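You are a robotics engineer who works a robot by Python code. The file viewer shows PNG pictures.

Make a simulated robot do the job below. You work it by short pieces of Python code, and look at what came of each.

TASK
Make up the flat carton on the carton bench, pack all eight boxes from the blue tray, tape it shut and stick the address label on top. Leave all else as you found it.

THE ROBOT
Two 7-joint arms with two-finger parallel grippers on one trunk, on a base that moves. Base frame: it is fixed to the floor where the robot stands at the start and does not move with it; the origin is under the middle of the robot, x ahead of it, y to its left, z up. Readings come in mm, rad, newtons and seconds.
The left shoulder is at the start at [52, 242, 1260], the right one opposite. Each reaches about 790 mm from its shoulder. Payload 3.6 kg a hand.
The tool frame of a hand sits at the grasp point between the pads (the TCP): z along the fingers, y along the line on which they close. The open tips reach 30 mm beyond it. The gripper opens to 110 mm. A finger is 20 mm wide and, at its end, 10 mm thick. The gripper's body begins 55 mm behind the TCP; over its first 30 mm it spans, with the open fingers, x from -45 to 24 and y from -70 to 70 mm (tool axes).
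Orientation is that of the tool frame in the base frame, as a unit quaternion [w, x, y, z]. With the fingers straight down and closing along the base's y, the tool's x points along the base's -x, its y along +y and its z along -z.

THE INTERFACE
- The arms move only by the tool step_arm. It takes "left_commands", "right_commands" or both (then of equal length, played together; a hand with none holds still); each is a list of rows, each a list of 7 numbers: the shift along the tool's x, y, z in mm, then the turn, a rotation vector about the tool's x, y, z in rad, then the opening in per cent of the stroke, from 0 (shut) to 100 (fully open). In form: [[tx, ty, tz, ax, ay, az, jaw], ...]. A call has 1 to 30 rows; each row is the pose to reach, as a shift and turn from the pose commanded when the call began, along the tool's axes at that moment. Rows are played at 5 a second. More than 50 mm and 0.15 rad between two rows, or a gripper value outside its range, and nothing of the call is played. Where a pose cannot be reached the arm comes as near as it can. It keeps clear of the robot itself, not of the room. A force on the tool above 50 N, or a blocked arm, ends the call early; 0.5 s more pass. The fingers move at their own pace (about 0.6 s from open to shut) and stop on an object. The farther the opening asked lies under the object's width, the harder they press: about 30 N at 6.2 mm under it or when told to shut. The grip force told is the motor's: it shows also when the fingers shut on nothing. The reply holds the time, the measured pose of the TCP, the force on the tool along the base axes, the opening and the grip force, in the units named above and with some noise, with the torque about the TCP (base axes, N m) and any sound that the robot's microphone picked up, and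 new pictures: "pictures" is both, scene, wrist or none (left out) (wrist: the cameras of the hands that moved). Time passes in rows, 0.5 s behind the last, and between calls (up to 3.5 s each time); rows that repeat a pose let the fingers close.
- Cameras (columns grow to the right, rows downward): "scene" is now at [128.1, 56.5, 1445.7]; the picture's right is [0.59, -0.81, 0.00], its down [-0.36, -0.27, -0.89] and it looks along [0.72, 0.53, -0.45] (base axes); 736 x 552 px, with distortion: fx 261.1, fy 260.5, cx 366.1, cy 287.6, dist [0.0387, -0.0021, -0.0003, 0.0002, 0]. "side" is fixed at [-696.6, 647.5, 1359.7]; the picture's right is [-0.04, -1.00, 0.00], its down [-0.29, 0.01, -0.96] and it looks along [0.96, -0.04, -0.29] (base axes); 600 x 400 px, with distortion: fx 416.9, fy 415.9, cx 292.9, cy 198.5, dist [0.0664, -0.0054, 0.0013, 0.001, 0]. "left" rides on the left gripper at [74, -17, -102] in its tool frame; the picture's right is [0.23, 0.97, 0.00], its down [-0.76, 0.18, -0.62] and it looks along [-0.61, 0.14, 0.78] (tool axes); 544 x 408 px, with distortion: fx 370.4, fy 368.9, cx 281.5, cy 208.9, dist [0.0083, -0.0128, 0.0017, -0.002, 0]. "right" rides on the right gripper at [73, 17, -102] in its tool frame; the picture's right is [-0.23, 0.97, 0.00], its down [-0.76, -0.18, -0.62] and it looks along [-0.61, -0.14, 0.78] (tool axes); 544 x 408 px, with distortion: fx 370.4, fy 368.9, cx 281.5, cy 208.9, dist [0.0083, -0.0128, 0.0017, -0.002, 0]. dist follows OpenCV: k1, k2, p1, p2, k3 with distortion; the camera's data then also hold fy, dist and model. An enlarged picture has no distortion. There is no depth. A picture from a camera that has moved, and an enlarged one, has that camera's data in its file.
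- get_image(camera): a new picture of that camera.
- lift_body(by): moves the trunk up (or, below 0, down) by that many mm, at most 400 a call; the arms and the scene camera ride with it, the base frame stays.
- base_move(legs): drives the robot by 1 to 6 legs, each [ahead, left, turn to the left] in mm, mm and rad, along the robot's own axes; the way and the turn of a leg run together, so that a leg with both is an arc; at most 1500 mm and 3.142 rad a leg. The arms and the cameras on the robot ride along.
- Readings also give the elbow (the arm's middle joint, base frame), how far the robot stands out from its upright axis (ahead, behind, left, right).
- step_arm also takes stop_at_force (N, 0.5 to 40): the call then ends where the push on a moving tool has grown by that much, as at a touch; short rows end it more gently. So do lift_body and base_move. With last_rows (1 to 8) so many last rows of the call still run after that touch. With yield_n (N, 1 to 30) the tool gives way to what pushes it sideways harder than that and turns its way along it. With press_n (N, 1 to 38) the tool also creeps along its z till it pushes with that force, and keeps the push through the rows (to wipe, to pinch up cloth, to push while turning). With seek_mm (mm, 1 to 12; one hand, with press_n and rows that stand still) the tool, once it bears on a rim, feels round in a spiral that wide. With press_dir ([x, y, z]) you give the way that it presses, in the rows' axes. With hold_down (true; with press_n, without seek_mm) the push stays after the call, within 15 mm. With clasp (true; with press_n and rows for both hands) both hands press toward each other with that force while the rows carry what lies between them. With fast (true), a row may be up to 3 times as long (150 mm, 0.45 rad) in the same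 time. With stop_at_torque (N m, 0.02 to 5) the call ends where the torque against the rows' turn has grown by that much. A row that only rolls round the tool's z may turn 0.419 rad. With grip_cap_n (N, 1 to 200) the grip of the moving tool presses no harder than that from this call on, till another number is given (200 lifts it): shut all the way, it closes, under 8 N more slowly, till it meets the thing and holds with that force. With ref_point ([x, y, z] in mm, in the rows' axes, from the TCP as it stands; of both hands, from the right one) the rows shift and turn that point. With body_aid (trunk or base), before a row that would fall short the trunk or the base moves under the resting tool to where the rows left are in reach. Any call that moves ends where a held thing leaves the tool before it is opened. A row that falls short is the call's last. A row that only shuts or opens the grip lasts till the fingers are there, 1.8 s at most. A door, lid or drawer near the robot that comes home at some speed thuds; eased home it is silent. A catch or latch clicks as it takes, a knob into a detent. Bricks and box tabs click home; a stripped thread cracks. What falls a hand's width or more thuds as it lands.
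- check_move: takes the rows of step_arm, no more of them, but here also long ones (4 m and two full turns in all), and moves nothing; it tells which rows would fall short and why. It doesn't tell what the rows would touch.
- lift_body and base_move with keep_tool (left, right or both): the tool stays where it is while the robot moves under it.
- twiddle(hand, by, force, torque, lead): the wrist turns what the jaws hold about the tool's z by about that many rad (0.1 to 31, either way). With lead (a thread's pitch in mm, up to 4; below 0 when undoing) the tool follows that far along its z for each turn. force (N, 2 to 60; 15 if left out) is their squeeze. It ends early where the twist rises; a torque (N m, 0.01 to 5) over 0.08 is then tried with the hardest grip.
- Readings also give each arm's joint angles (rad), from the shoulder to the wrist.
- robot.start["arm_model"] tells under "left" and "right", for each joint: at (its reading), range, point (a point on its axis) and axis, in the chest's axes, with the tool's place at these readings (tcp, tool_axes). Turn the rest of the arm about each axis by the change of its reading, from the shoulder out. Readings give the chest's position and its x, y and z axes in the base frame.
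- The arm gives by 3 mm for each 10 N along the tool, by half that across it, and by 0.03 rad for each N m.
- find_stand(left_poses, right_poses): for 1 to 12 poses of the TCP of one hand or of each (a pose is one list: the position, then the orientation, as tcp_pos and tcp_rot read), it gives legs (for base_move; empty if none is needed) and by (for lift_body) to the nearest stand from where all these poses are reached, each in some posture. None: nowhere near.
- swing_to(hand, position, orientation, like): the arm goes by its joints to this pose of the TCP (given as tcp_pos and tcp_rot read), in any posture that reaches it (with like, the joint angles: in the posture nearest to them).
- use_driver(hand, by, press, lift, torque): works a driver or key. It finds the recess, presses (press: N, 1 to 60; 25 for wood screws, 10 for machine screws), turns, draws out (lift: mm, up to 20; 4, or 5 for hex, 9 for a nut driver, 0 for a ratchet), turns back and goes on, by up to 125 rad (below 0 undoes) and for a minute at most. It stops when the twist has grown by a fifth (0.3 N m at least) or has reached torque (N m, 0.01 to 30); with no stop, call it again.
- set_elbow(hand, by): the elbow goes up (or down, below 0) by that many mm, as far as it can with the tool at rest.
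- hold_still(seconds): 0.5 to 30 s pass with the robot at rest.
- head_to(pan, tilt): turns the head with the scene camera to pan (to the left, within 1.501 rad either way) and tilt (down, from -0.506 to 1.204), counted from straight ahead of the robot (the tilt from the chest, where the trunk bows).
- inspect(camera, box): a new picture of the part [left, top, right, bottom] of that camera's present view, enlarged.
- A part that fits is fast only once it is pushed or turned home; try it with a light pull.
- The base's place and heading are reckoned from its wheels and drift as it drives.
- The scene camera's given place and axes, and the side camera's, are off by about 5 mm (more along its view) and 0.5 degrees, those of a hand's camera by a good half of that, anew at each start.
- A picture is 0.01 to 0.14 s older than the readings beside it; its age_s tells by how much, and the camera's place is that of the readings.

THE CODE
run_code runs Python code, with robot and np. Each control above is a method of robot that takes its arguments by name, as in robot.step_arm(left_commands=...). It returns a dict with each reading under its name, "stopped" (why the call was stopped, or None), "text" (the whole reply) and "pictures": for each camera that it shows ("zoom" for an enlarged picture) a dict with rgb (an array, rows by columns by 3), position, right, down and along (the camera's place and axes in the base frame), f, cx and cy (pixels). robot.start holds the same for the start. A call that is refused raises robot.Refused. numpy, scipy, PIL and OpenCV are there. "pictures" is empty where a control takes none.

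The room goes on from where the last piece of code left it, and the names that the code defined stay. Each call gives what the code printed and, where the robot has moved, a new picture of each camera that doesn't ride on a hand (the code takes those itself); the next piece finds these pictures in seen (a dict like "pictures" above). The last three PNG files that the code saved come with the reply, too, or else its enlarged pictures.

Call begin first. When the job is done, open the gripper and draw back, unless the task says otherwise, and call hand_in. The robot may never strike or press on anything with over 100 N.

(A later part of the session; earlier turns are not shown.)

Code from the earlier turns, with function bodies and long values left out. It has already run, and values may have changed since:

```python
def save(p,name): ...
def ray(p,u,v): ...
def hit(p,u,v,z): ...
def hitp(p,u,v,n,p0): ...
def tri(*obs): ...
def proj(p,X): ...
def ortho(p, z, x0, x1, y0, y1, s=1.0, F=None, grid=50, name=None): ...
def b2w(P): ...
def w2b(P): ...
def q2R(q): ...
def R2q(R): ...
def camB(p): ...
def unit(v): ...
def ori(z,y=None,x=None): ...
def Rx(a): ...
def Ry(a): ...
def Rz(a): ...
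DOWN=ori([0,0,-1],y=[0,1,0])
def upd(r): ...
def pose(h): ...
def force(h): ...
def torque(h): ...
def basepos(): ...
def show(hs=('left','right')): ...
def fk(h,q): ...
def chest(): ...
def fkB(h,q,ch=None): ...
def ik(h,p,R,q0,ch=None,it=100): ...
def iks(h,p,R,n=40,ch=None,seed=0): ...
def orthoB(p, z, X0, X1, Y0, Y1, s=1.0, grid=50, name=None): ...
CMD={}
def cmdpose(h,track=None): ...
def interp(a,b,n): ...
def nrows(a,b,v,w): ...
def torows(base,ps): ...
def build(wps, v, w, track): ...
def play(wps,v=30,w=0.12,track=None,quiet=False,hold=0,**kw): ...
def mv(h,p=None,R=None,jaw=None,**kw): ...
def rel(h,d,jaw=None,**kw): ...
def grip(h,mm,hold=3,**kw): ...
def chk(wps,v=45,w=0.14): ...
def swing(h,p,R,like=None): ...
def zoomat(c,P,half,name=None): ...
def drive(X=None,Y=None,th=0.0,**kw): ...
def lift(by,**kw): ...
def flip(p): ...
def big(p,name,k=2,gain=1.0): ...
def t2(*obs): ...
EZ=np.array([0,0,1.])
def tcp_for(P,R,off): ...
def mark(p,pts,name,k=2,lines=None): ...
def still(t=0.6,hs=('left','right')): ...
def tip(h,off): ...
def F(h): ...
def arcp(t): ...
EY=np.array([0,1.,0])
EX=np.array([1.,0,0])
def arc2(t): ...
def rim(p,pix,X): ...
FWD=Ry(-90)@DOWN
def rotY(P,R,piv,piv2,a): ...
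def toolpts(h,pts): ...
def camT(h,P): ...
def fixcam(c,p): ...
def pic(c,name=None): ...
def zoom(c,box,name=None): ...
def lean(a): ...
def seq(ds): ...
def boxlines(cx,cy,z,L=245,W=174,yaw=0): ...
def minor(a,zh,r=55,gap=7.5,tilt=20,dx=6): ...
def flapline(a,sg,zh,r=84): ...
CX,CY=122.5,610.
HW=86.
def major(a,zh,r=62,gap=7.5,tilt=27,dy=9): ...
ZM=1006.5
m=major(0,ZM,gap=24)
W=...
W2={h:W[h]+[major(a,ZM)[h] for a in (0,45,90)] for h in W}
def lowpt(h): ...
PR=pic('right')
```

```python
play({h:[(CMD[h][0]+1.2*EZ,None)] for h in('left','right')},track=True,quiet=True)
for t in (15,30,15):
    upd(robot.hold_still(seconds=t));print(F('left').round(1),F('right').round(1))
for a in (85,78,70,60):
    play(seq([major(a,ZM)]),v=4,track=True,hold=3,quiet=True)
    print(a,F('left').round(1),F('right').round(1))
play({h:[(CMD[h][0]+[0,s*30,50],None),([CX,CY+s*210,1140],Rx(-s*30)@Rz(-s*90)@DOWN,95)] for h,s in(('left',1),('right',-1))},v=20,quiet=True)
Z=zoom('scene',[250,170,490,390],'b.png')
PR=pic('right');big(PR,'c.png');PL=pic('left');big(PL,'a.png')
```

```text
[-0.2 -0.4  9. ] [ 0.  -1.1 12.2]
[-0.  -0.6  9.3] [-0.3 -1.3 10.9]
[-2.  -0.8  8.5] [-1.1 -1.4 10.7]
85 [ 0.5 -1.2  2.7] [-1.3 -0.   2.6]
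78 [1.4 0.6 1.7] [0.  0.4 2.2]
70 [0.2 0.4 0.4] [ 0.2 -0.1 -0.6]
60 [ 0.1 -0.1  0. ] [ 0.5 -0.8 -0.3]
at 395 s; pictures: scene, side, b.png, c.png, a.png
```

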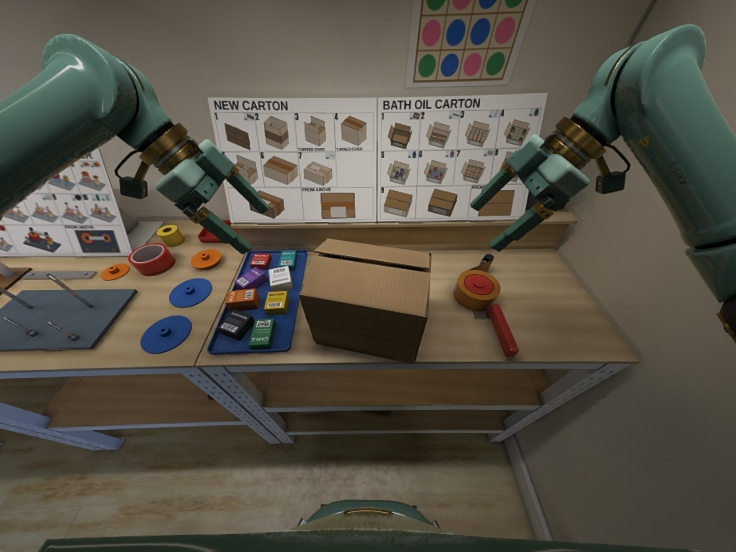

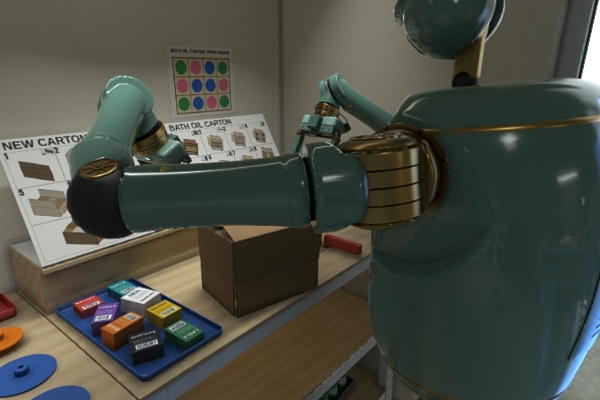

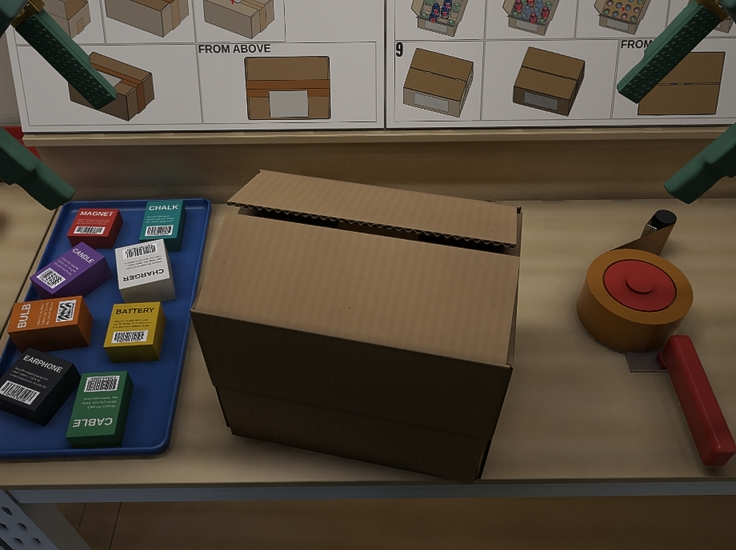

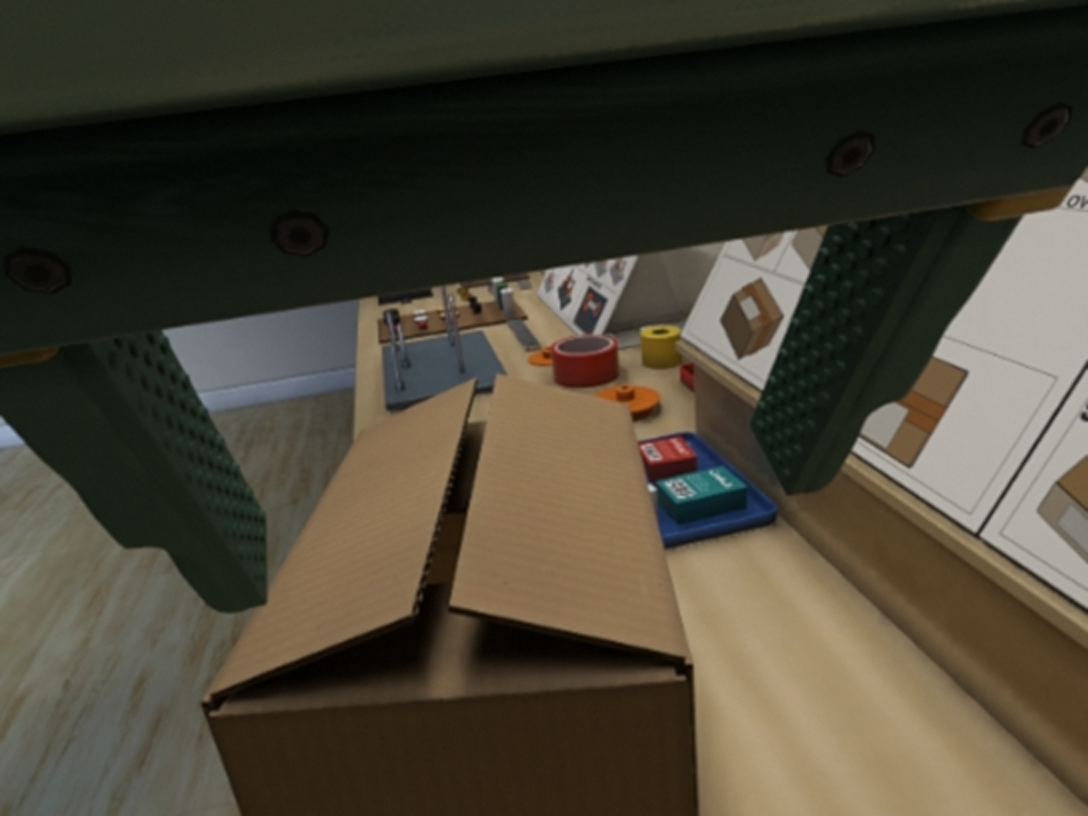

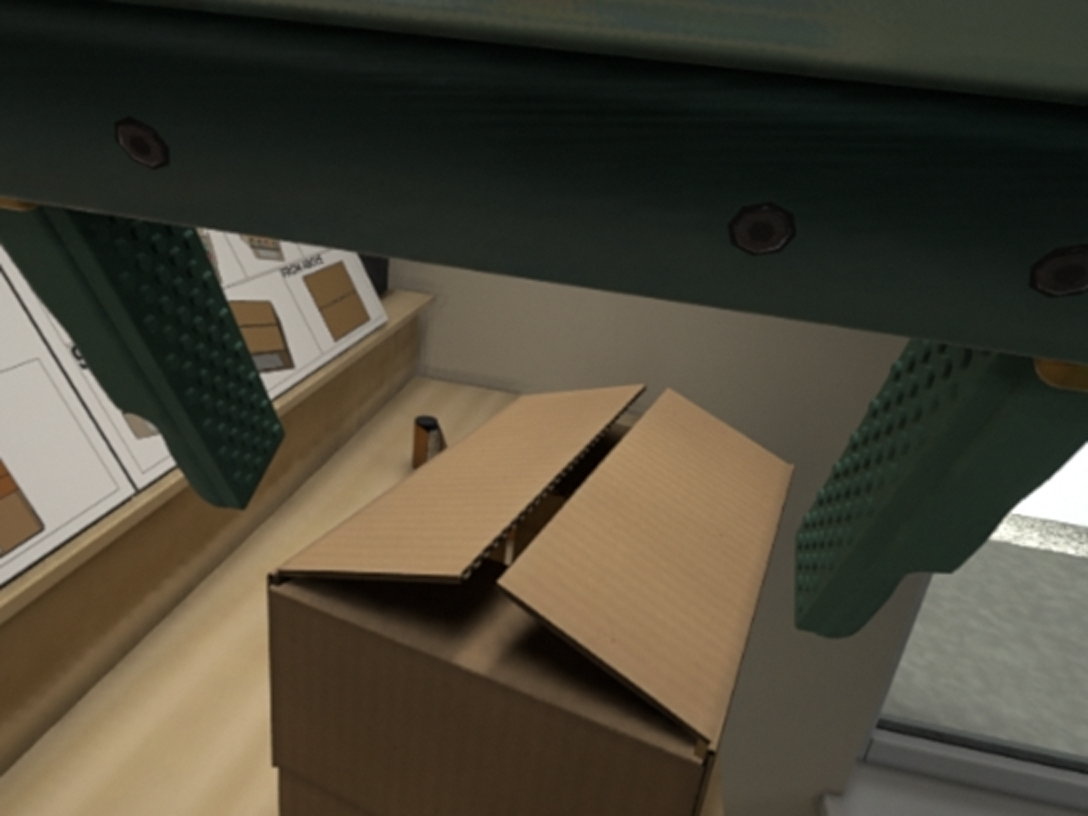

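```python
def h2(p,u,v,z): return hit(p,(u-.5)/2,(v-.5)/2,z)
print('tri',t2((PR,203,700),(PL,793,466)),t2((PR,355,435),(PL,715,748)),t2((PR,692,662),(PL,522,395)),t2((PR,627,404),(PL,270,575)))
print([h2(PR,*uv,1007).round(1) for uv in[(203,702),(692,664)]],[h2(PL,*uv,1007).round(1) for uv in[(716,750),(268,575)]])
print('edges',t2((PR,413,615),(PL,668,390)),t2((PR,450,605),(PL,644,385)))
def endpose(gapY,z,cx=None,cy=None,tilt=35,jaw=95):
    out={}
    for h,sg in(('left',1),('right',-1)):
        R_=Rx(-sg*tilt)@Rz(-sg*90)@DOWN
        out[h]=(tcp_for([CX if cx is None else cx,(CY if cy is None else cy)+sg*gapY,z],R_,[-10,0,30]),R_,jaw)
    return out
```

```text
tri (array([   7.76,  510.45, 1006.93]), [1.2, 1.2]) (array([  60.32,  738.74, 1004.23]), [0.1, 0.1]) (array([ 179.99,  472.98, 1006.49]), [1.0, 1.0]) (array([ 235.23,  705.46, 1004.84]), [1.0, 1.0])
[array([   9.4,  508.6, 1007. ]), array([ 180.5,  471.9, 1007. ])] [array([  60.8,  742.3, 1007. ]), array([ 233.3,  709. , 1007. ])]
edges (array([  87.72,  494.49, 1035.3 ]), [1.7, 1.7]) (array([ 101.64,  494.46, 1035.96]), [0.8, 0.8])
at 395 s; pictures: none, as the robot has not moved
```

```python
CX,CY=122.,608.
play(seq([endpose(165,1030),endpose(152,935)]),v=18,hold=1,quiet=True)
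for g in (140,134,129,126,124,122.5,121,119.5):
    play(seq([endpose(g,935)]),v=3,track=True,hold=3,quiet=True)
    print(g,F('left').round(1),F('right').round(1),torque('left'),torque('right'))
    if F('left')[1]>3.5: break
oe=[-10,0,30];print(tip('left',oe),tip('right',oe))
Z=zoom('scene',[230,170,510,390],'b.png')
PR=pic('right');big(PR,'c.png');PL=pic('left');big(PL,'a.png')
```

```text
140 [ 0.2  1.  -0.3] [-0.3 -0.4 -0.4] [-0.04  0.02  0.01] [-0.   -0.03 -0.01]
134 [-0.2  1.1 -0.4] [-0.2 -1.   0. ] [-0.02  0.01  0.  ] [ 0.01 -0.01 -0.03]
129 [-0.3  0.6 -0.7] [-0.2 -0.3  0.3] [0.   0.04 0.01] [-0.03 -0.01 -0.05]
126 [0.  0.8 0.4] [ 1.1 -0.  -0.2] [ 0.04 -0.03  0.  ] [-0.01 -0.01 -0.05]
124 [-0.6  0.9  0.7] [-0.4 -0.5 -0.4] [-0.02 -0.04 -0.04] [ 0.01  0.01 -0.02]
122.5 [0.5 3.  0.2] [-0.6 -2.5  0. ] [0.04 0.03 0.03] [-0.02  0.01 -0.06]
121 [ 0.2  5.2 -0.8] [ 0.3 -5.9 -0.7] [0.09 0.   0.  ] [-0.11 -0.03  0.04]
[121.58 730.03 935.69] [122.93 484.66 933.2 ]
at 405 s; pictures: scene, side, b.png, c.png, a.png
```

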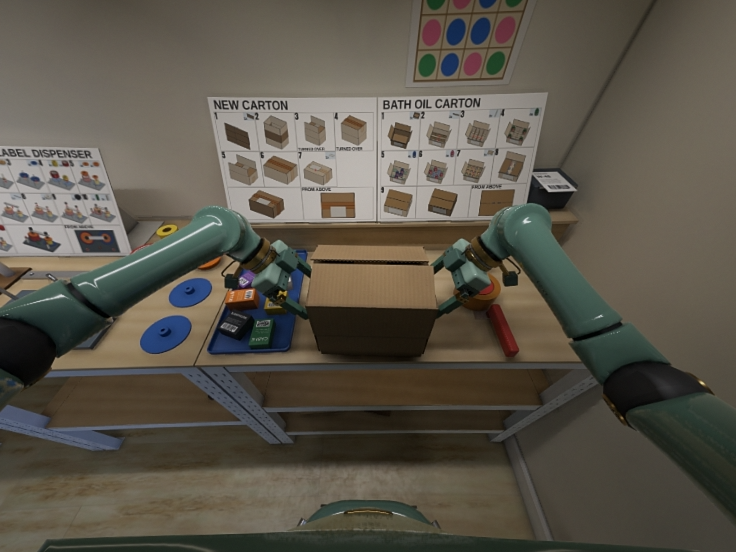

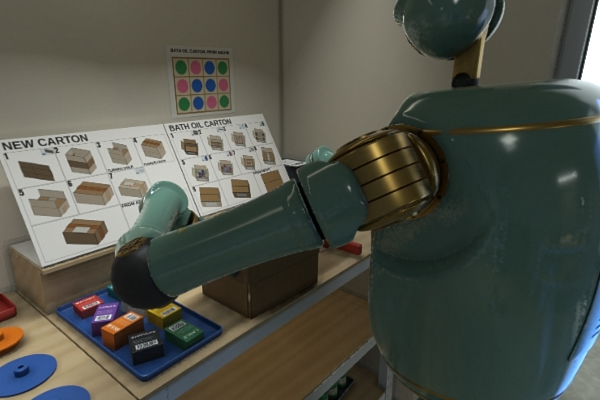

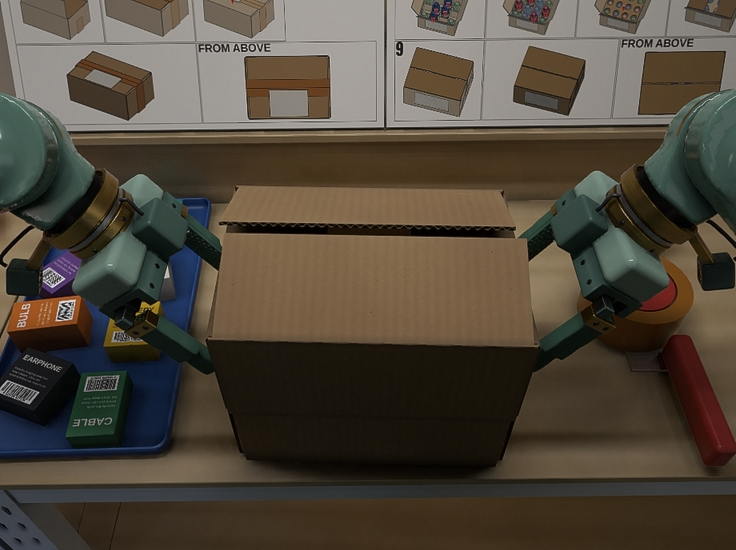

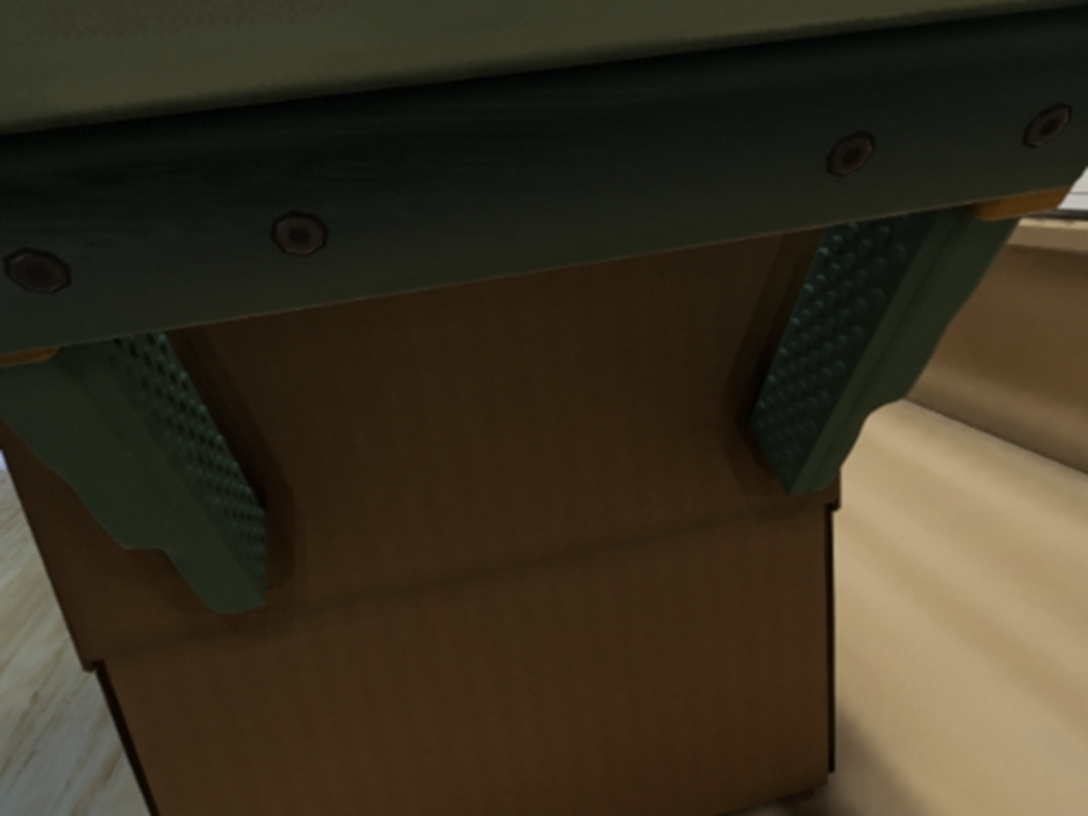

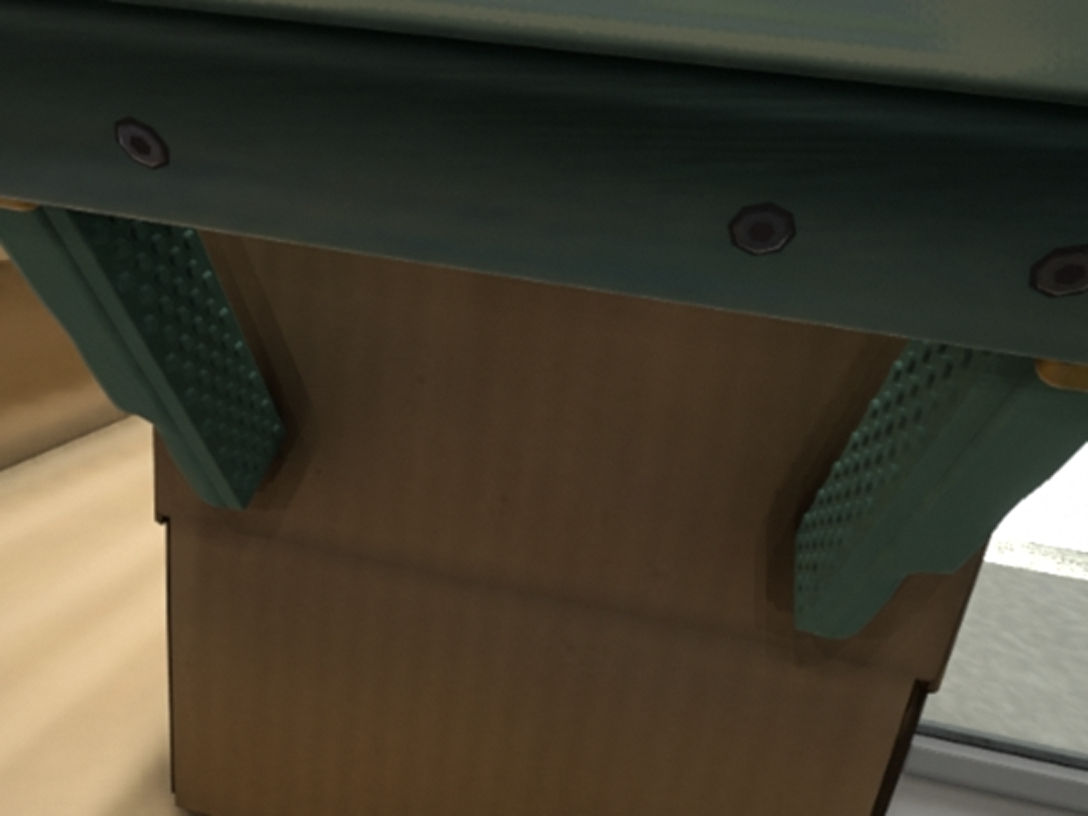

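```python
def hy(p,u,v,y): return hitp(p,(u-.5)/2,(v-.5)/2,EY,[0,y,0])
r_=[hy(PR,82,667,484.7),hy(PR,840,503,484.7)];l_=[hy(PL,936,688,730),hy(PL,156,519,730)];print(r_,l_)
xr=(r_[0][0]+r_[1][0])/2;xl=(l_[0][0]+l_[1][0])/2;print(xl,xr)
play({'left':[(CMD['left'][0]+[122-xl,12,2],None)],'right':[(CMD['right'][0]+[122-xr,12,2],None)]},v=3,track=True,hold=1,quiet=True)
play({'left':[(CMD['left'][0]+[0,0,-2],None)],'right':[(CMD['right'][0]+[0,0,-2],None)]},v=3,track=True,hold=2)
yl_,yr_=tip('left',oe)[1],tip('right',oe)[1];print(yl_,yr_)
CX,CY=122.,(yl_+yr_)/2
play(seq([endpose(128,935),endpose(150,960),endpose(200,1110,tilt=30)]),v=12,track=True,quiet=True)
PR=pic('right');PL=pic('left')
seam=lambda z:[[CX,CY-123,z],[CX,CY+123,z]]
mark(PR,None,'a.png',lines=[boxlines(CX,CY,1006,245.5,176),seam(1035)]);mark(PL,None,'b.png',lines=[boxlines(CX,CY,1006,245.5,176),seam(1035)])
```

```text
[array([ 25.41, 484.7 , 906.36]), array([200.4 , 484.7 , 905.83])] [array([ 35.93, 730.  , 908.16]), array([209.97, 730.  , 907.46])]
122.95261390263606 112.9081073612173
L p [120.2 769.6 955. ] z [ 0.   -0.57 -0.82] y [1. 0. 0.] F [-1.4  6.6  0.2] T [0.13 0.04 0.05] gap 104.8 gf 0.1 elb [-117. 1041. 1107.] q [ 1.1   0.72 -1.1   1.52  2.05 -1.46 -0.52]
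R p [133.2 470.9 953.7] z [-0.    0.57 -0.82] y [-1.  0.  0.] F [ 0.1 -6.2  1.2] T [-0.14 -0.01  0.02] gap 104.5 gf 0.1 elb [-130.  264. 1034.] q [ 0.85  0.4  -0.53  1.42  1.88 -1.99 -0.38]
left joints allow a turn about the tool's z of: [2.618, -4.189] | right joints allow a turn about the tool's z of: [3.491, -2.793]
744.2933435584082 496.09580598087825
at 412 s; pictures: scene, side, a.png, b.png
```

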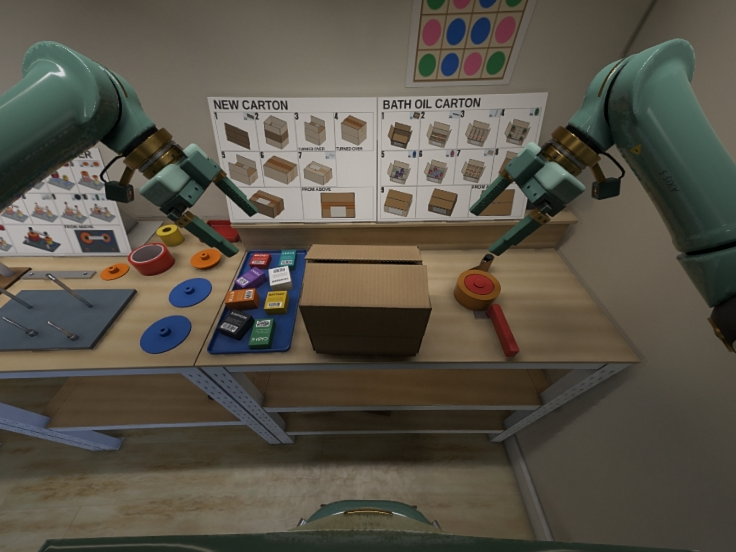

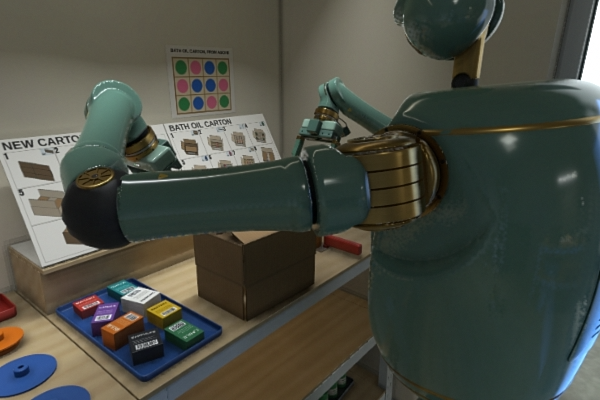

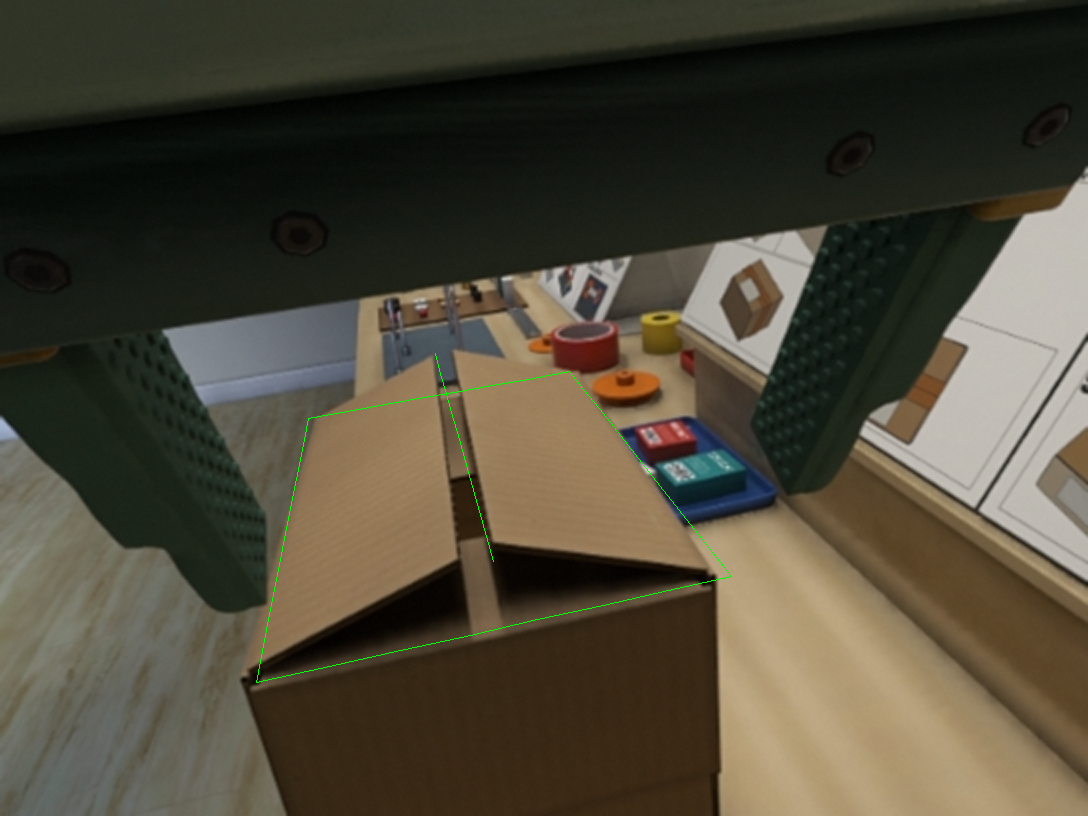

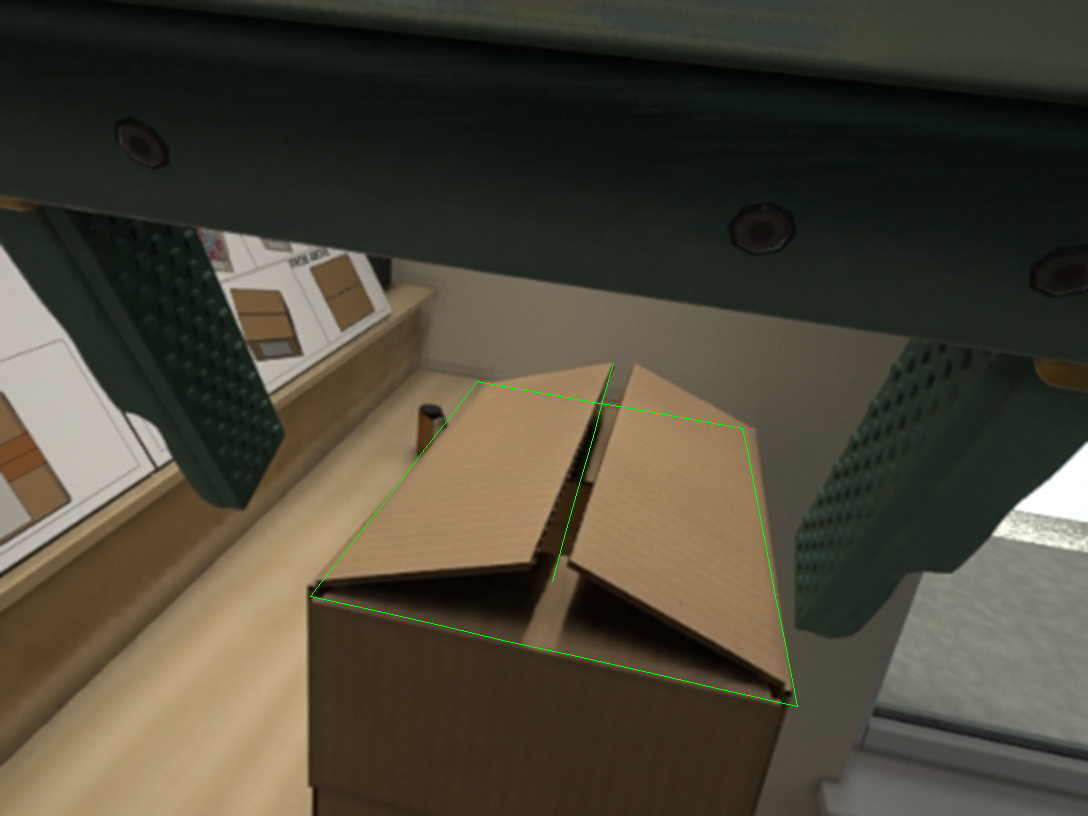

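```python
for m,q,pts in iks('right',[56,293,847],FWD,60)[:10]: print(round(m,2),q,pts[3].round(0))
W={'right':[([60,350,1120],DOWN,55),([-40,300,1020],Ry(-40)@DOWN),([-50,293,900],Ry(-75)@DOWN),([-35,293,848],FWD),([56,293,848],FWD)]}
chk(W)
# gun poses: e = elevation of the handle, 90 upright, below 90 leaning left, above 90 leaning right
OG=np.array([0,-33.,255.])
def gun(Y,Z,e,X=None):
    R_=Rx(e-90)@DOWN
    return tcp_for([CX if X is None else X,Y,Z],R_,OG),R_
for e in (80,140): print(e,gun(600,1020,e)[0])
for by in (650,720):
  for zc in (1350,1450):
    ch=(np.array([-310,by,zc]),np.eye(3));s=''
    for Y,Z,e in ((757,955,80),(757,1020,85),(620,1020,110),(490,1020,125),(485,955,140)):
        L=[a for a in iks('right',*gun(Y,Z,e),14,ch) if a[1][5]<0]
        s+=' | %s'%((round(L[0][0],2),L[0][2][3].round(0).tolist()) if L else None,)
    print(by,zc,s)
```

```text
0.86 [-0.09  0.66 -0.47  1.65  1.22  0.68 -0.98] [-371.  195.  981.]
0.86 [ 0.04  0.8  -0.73  1.65  1.34  0.89 -1.07] [-341.  165. 1003.]
0.86 [ 0.61  0.97 -1.57  1.65  1.49  1.4  -1.15] [-251.  134. 1059.]
0.86 [-0.01  0.76 -0.64  1.65  1.31  0.82 -1.04] [-352.  174.  996.]
0.86 [ 0.34  0.94 -1.19  1.65  1.44  1.19 -1.13] [-290.  140. 1036.]
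0.49 [-0.19  0.09  0.16  1.66 -0.68  0.29  0.65] [-407.  344.  930.]
0.49 [-0.12  0.61 -0.41  1.65 -1.65 -0.62  2.51] [-379.  206.  974.]
0.44 [ 0.08  0.83 -0.8   1.65 -1.28 -0.94  2.56] [-333.  159. 1009.]
0.44 [-0.16  0.51 -0.27  1.65 -1.86 -0.48  2.56] [-392.  231.  962.]
0.39 [ 0.2   0.89 -0.99  1.65 -1.16 -1.08  2.61] [-312.  147. 1023.]
right hand would fall short: row 16, 17, 18, 19, 20, 21, 22, 23, 24, 25 (row 16: joint 4 at its end (1 is at the shoulder); short by 6.0 mm and 0.035 rad; another posture of the arm reaches the last pose; with body_aid the robot looks for a place from which the rows are in reach)
80 [ 122.    676.78 1265.4 ]
140 [ 122.    425.87 1209.19]
650 1350  | None | None | (0.03, [-4.0, 330.0, 1251.0]) | (0.14, [-47.0, 450.0, 1543.0]) | (0.32, [20.0, 407.0, 1389.0])
650 1450  | None | None | (0.73, [-28.0, 276.0, 1341.0]) | (0.07, [-13.0, 435.0, 1592.0]) | (0.31, [18.0, 403.0, 1395.0])
720 1350  | None | None | (0.4, [-36.0, 300.0, 1310.0]) | (0.2, [-38.0, 463.0, 1536.0]) | (0.23, [15.0, 411.0, 1376.0])
720 1450  | None | None | (0.03, [-58.0, 316.0, 1584.0]) | (0.17, [19.0, 523.0, 1474.0]) | (0.21, [6.0, 405.0, 1379.0])
at 412 s; pictures: scene, side
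```

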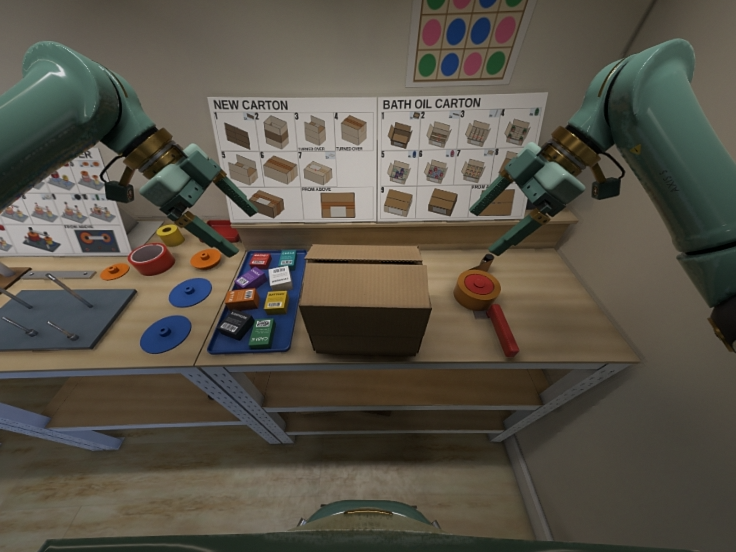

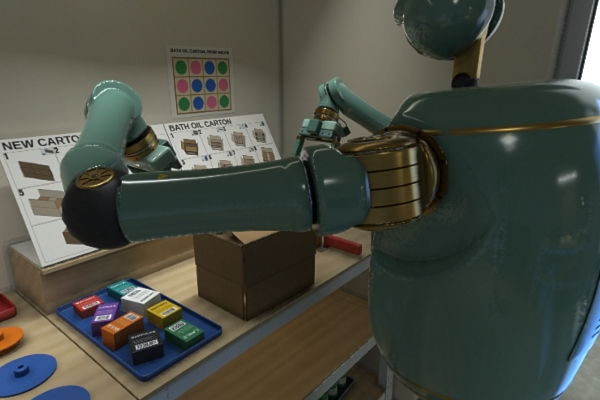

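```python
play({'left':[([40,850,1130],DOWN,0)],'right':[([60,350,1120],DOWN,55)]},quiet=True)
drive(-500,600,th=None)
W={'right':[([-40,300,1020],Ry(-35)@DOWN),([-50,293,900],Ry(-70)@DOWN),([-35,293,848],FWD)]}
chk({'right':W['right']+[([56,293,848],FWD),([56,293,950],FWD)]})
```

```text
base [-494.56  599.36   -0.01] None
every row is in reach
at 417 s; pictures: scene, side
```

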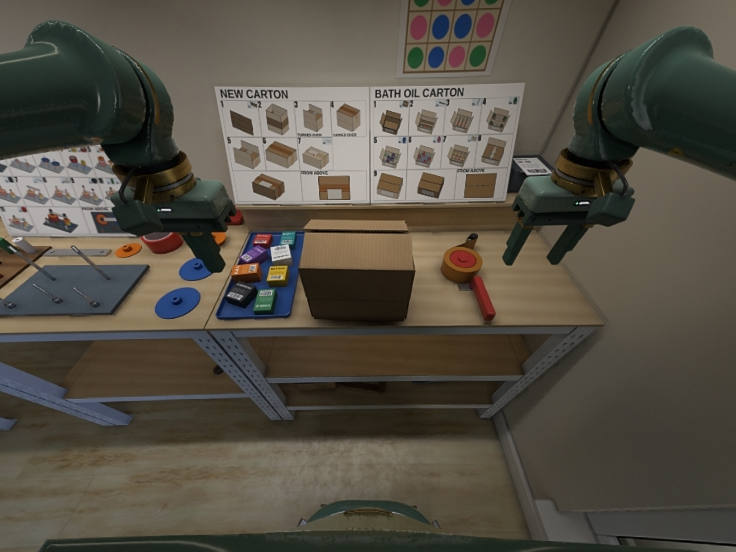

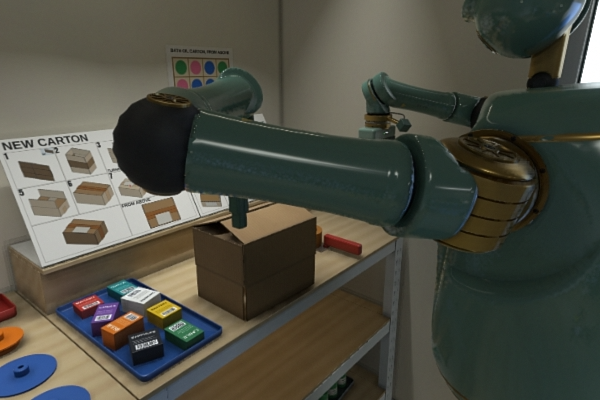

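```python
play({'right':[([-40,300,1020],Ry(-35)@DOWN),([-50,293,900],Ry(-55)@DOWN)]},v=22)
Ha=pic('right');big(Ha,'a.png')
play({'right':[([-45,293,870],Ry(-75)@DOWN),([-35,293,848],FWD)]},v=15,hold=1)
Hb=pic('right');big(Hb,'b.png')
Z=zoom('scene',[400,220,580,400],'c.png')
```

```text
R p [-51.4 294.3 899.6] z [ 0.82 -0.01 -0.58] y [ 0.  1. -0.] F [-0.8 -0.7  0. ] T [ 0.02 -0.01 -0.01] gap 60.6 gf 0.1 elb [-365.   78. 1120.] q [ 0.65  1.19 -1.26  2.17  0.15 -1.12  1.84]
right joints allow a turn about the tool's z of: [2.967, -5.411]
R p [-33.6 292.  847. ] z [1.   0.01 0.01] y [-0.01  1.    0.  ] F [ 0.4  0.5 -0.8] T [-0.01  0.01 -0.03] gap 60.6 gf 0.0 elb [-377.  131. 1034.] q [ 0.38  0.9  -1.24  1.65 -1.02 -1.21  2.65]
right joints allow a turn about the tool's z of: [0.349, -6.283]
at 421 s; pictures: scene, side, a.png, b.png, c.png
```

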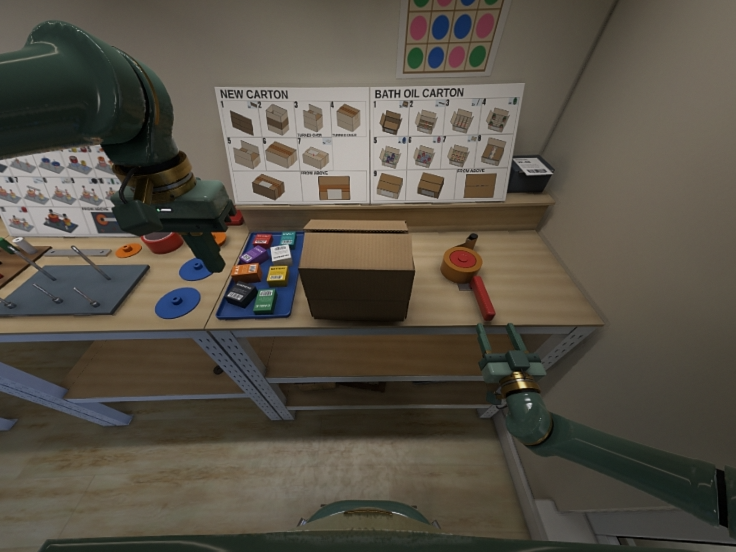

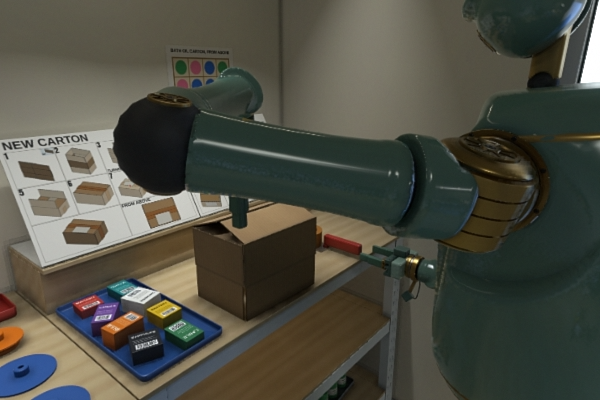

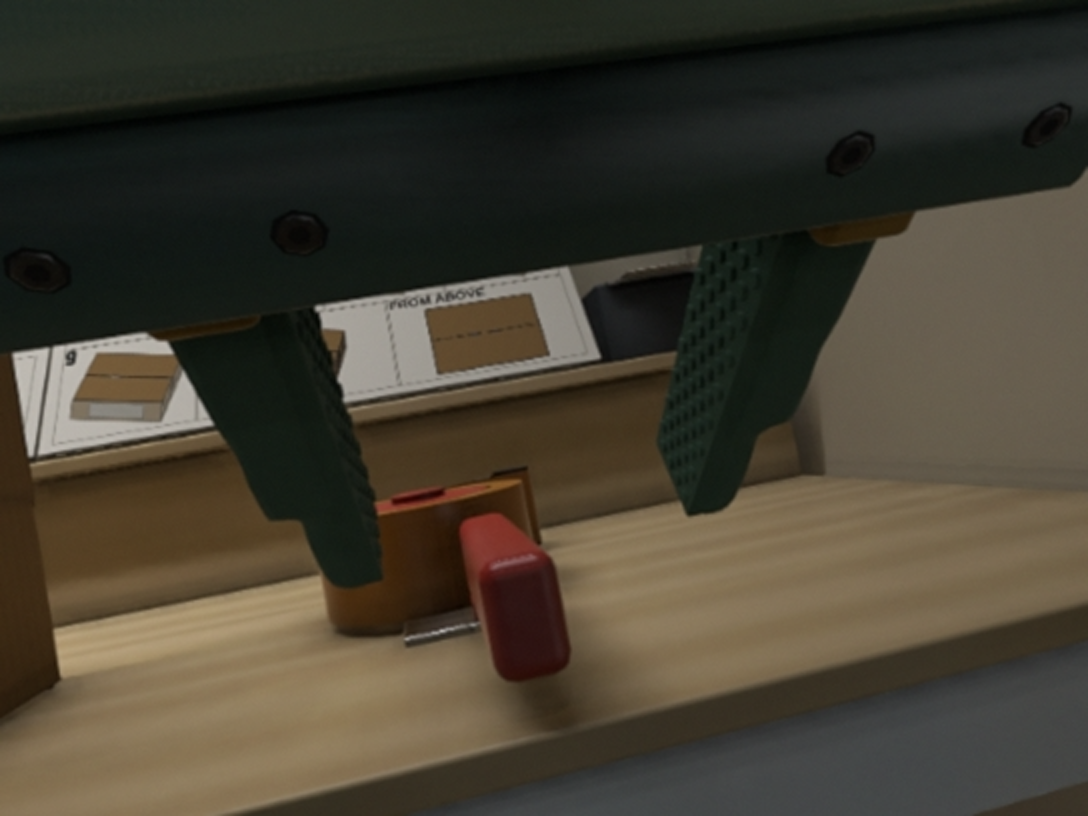

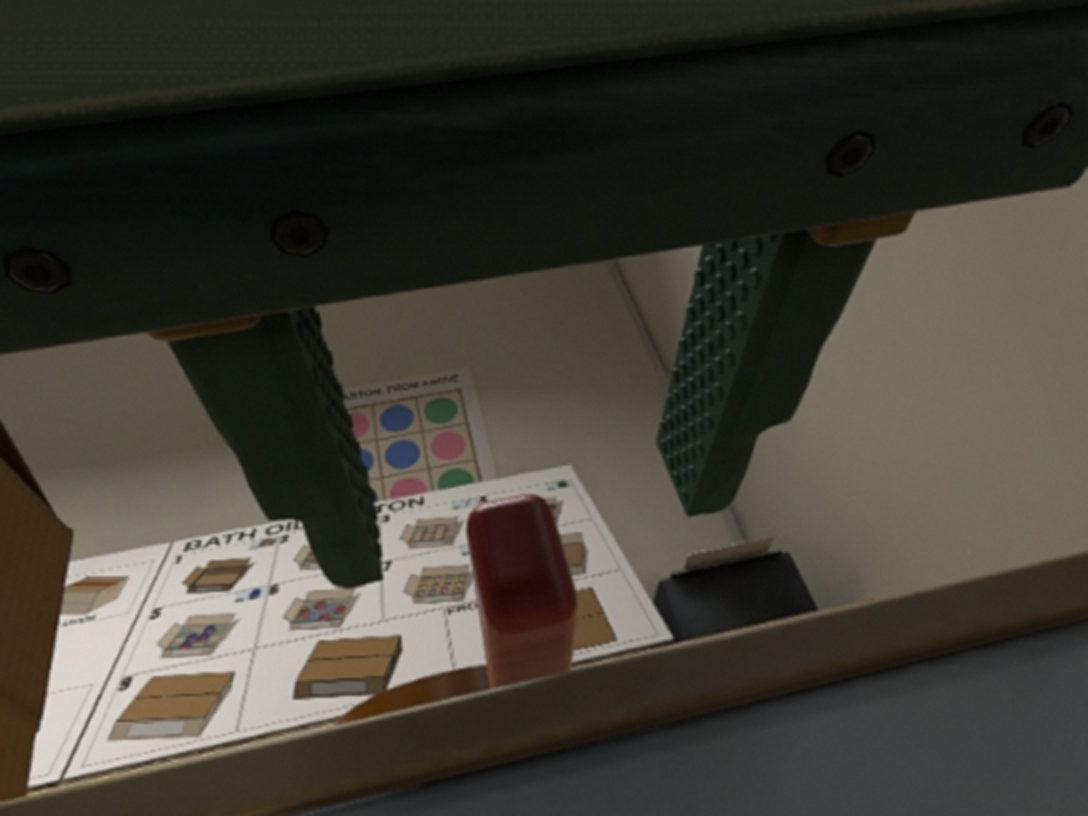

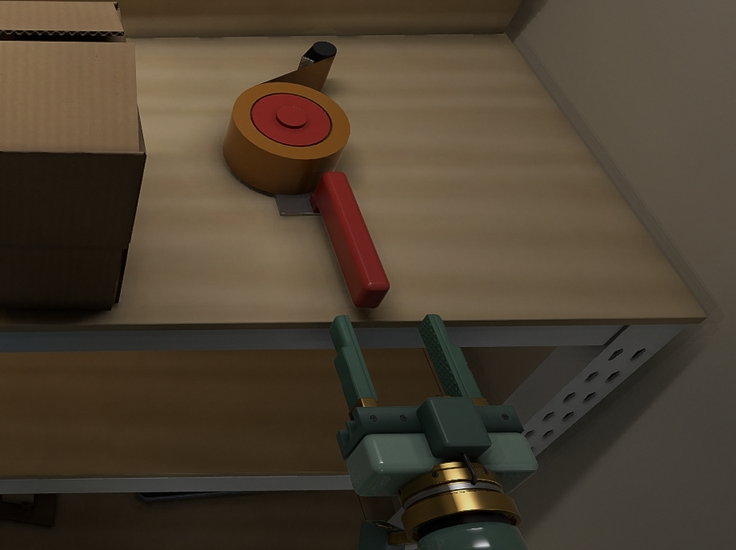

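```python
print(t2((Ha,527,620),(Hb,522,564)),t2((Ha,516,560),(Hb,510,498)),t2((Ha,537,677),(Hb,535,628)))
hc=t2((Ha,527,620),(Hb,522,564))[0]
print('edge',t2((Ha,550,735),(Hb,540,680)))
gp=np.array([hc[0]+38,hc[1],849.5])
play({'right':[([hc[0]-25,hc[1],849.5],FWD,42),(gp,FWD,42)]},v=8,stop_at_force=5,hold=1)
Hc=pic('right');big(Hc,'b.png')
Z=zoom('scene',[400,220,580,400],'c.png')
```

```text
(array([ 20.03, 294.5 , 845.31]), [0.0, 0.0]) (array([ 18.34, 294.07, 862.03]), [0.5, 0.5]) (array([ 19.8 , 294.97, 829.91]), [0.3, 0.3])
edge (array([ 12.99, 296.15, 816.89]), [1.4, 1.4])
R p [ 58.9 293.7 852.1] z [ 1. -0.  0.] y [0. 1. 0.] F [-0.1  0.4  0.7] T [-0.04 -0.02  0.02] gap 46.3 gf 0.0 elb [-324.  162. 1020.] q [ 0.59  0.76 -1.24  1.4  -1.01 -1.02  2.62]
right joints allow a turn about the tool's z of: [0.524, -6.283]
at 425 s; pictures: scene, side, b.png, c.png
```

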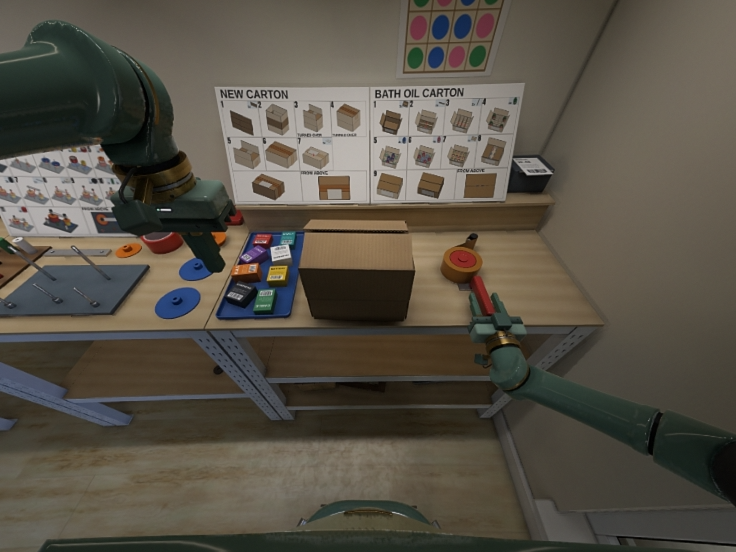

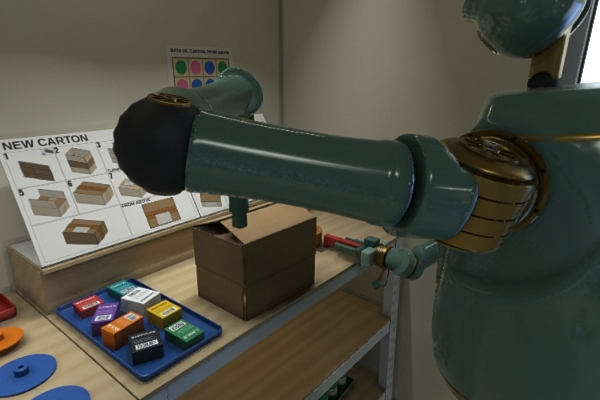

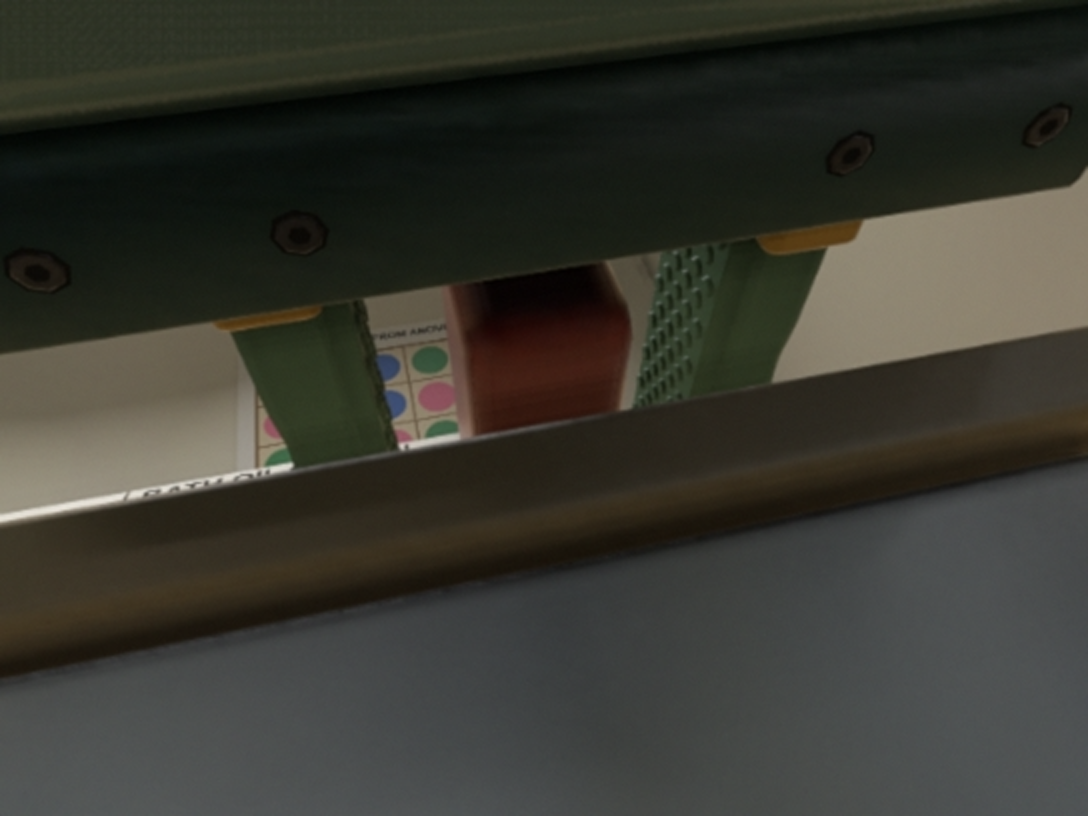

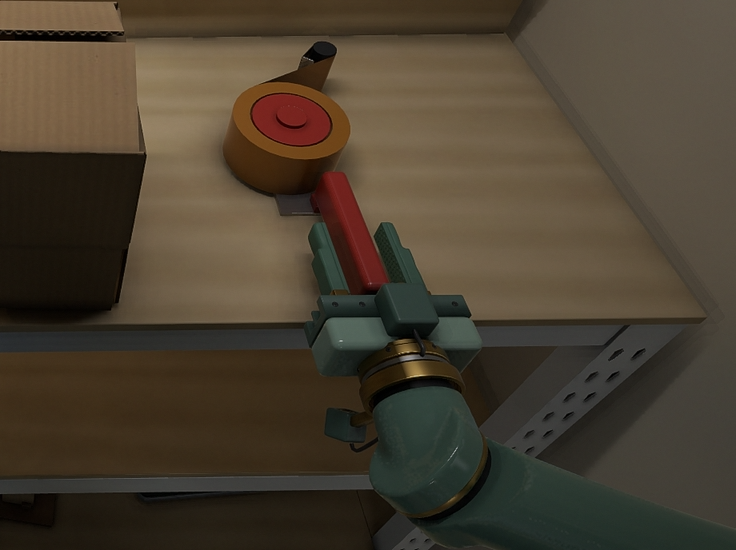

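```python
mv('right',[59,294,847.5],FWD,v=3,hold=1,quiet=True)
grip('right',0,hold=6)
GP1=pose('right')
rel('right',[0,0,12],v=3,hold=3,track=True)
rel('right',[0,0,25],v=5,hold=3,track=True)
Zs=zoom('side',[300,200,420,290],'b.png')
Z=zoom('scene',[400,220,580,400],'c.png')
```

```text
R p [ 58.4 294.2 846.2] z [ 1.  0. -0.] y [-0.  1. -0.] F [-0.3  0.   0. ] T [-0.07  0.    0.  ] gap 22.0 gf 29.3 elb [-324.  164. 1018.] q [ 0.58  0.75 -1.25  1.38 -1.02 -1.02  2.63]
right joints allow a turn about the tool's z of: [0.349, -6.283]
R p [ 56.5 294.7 857.6] z [ 1.   -0.   -0.01] y [0. 1. 0.] F [-0.2  1.4 -4.4] T [-0.11  0.53 -0.01] gap 22.0 gf 29.8 elb [-325.  156. 1024.] q [ 0.58  0.78 -1.23  1.44 -0.98 -1.01  2.58]
right joints allow a turn about the tool's z of: [0.524, -6.283]
R p [ 58.3 293.8 882.1] z [ 1. -0.  0.] y [0. 1. 0.] F [-0.2 -0.5 -4.8] T [-0.08  0.58  0.02] gap 22.0 gf 30.0 elb [-330.  144. 1037.] q [ 0.6   0.83 -1.22  1.54 -0.92 -1.02  2.51]
right joints allow a turn about the tool's z of: [0.698, -6.109]
at 432 s; pictures: scene, side, b.png, c.png
```

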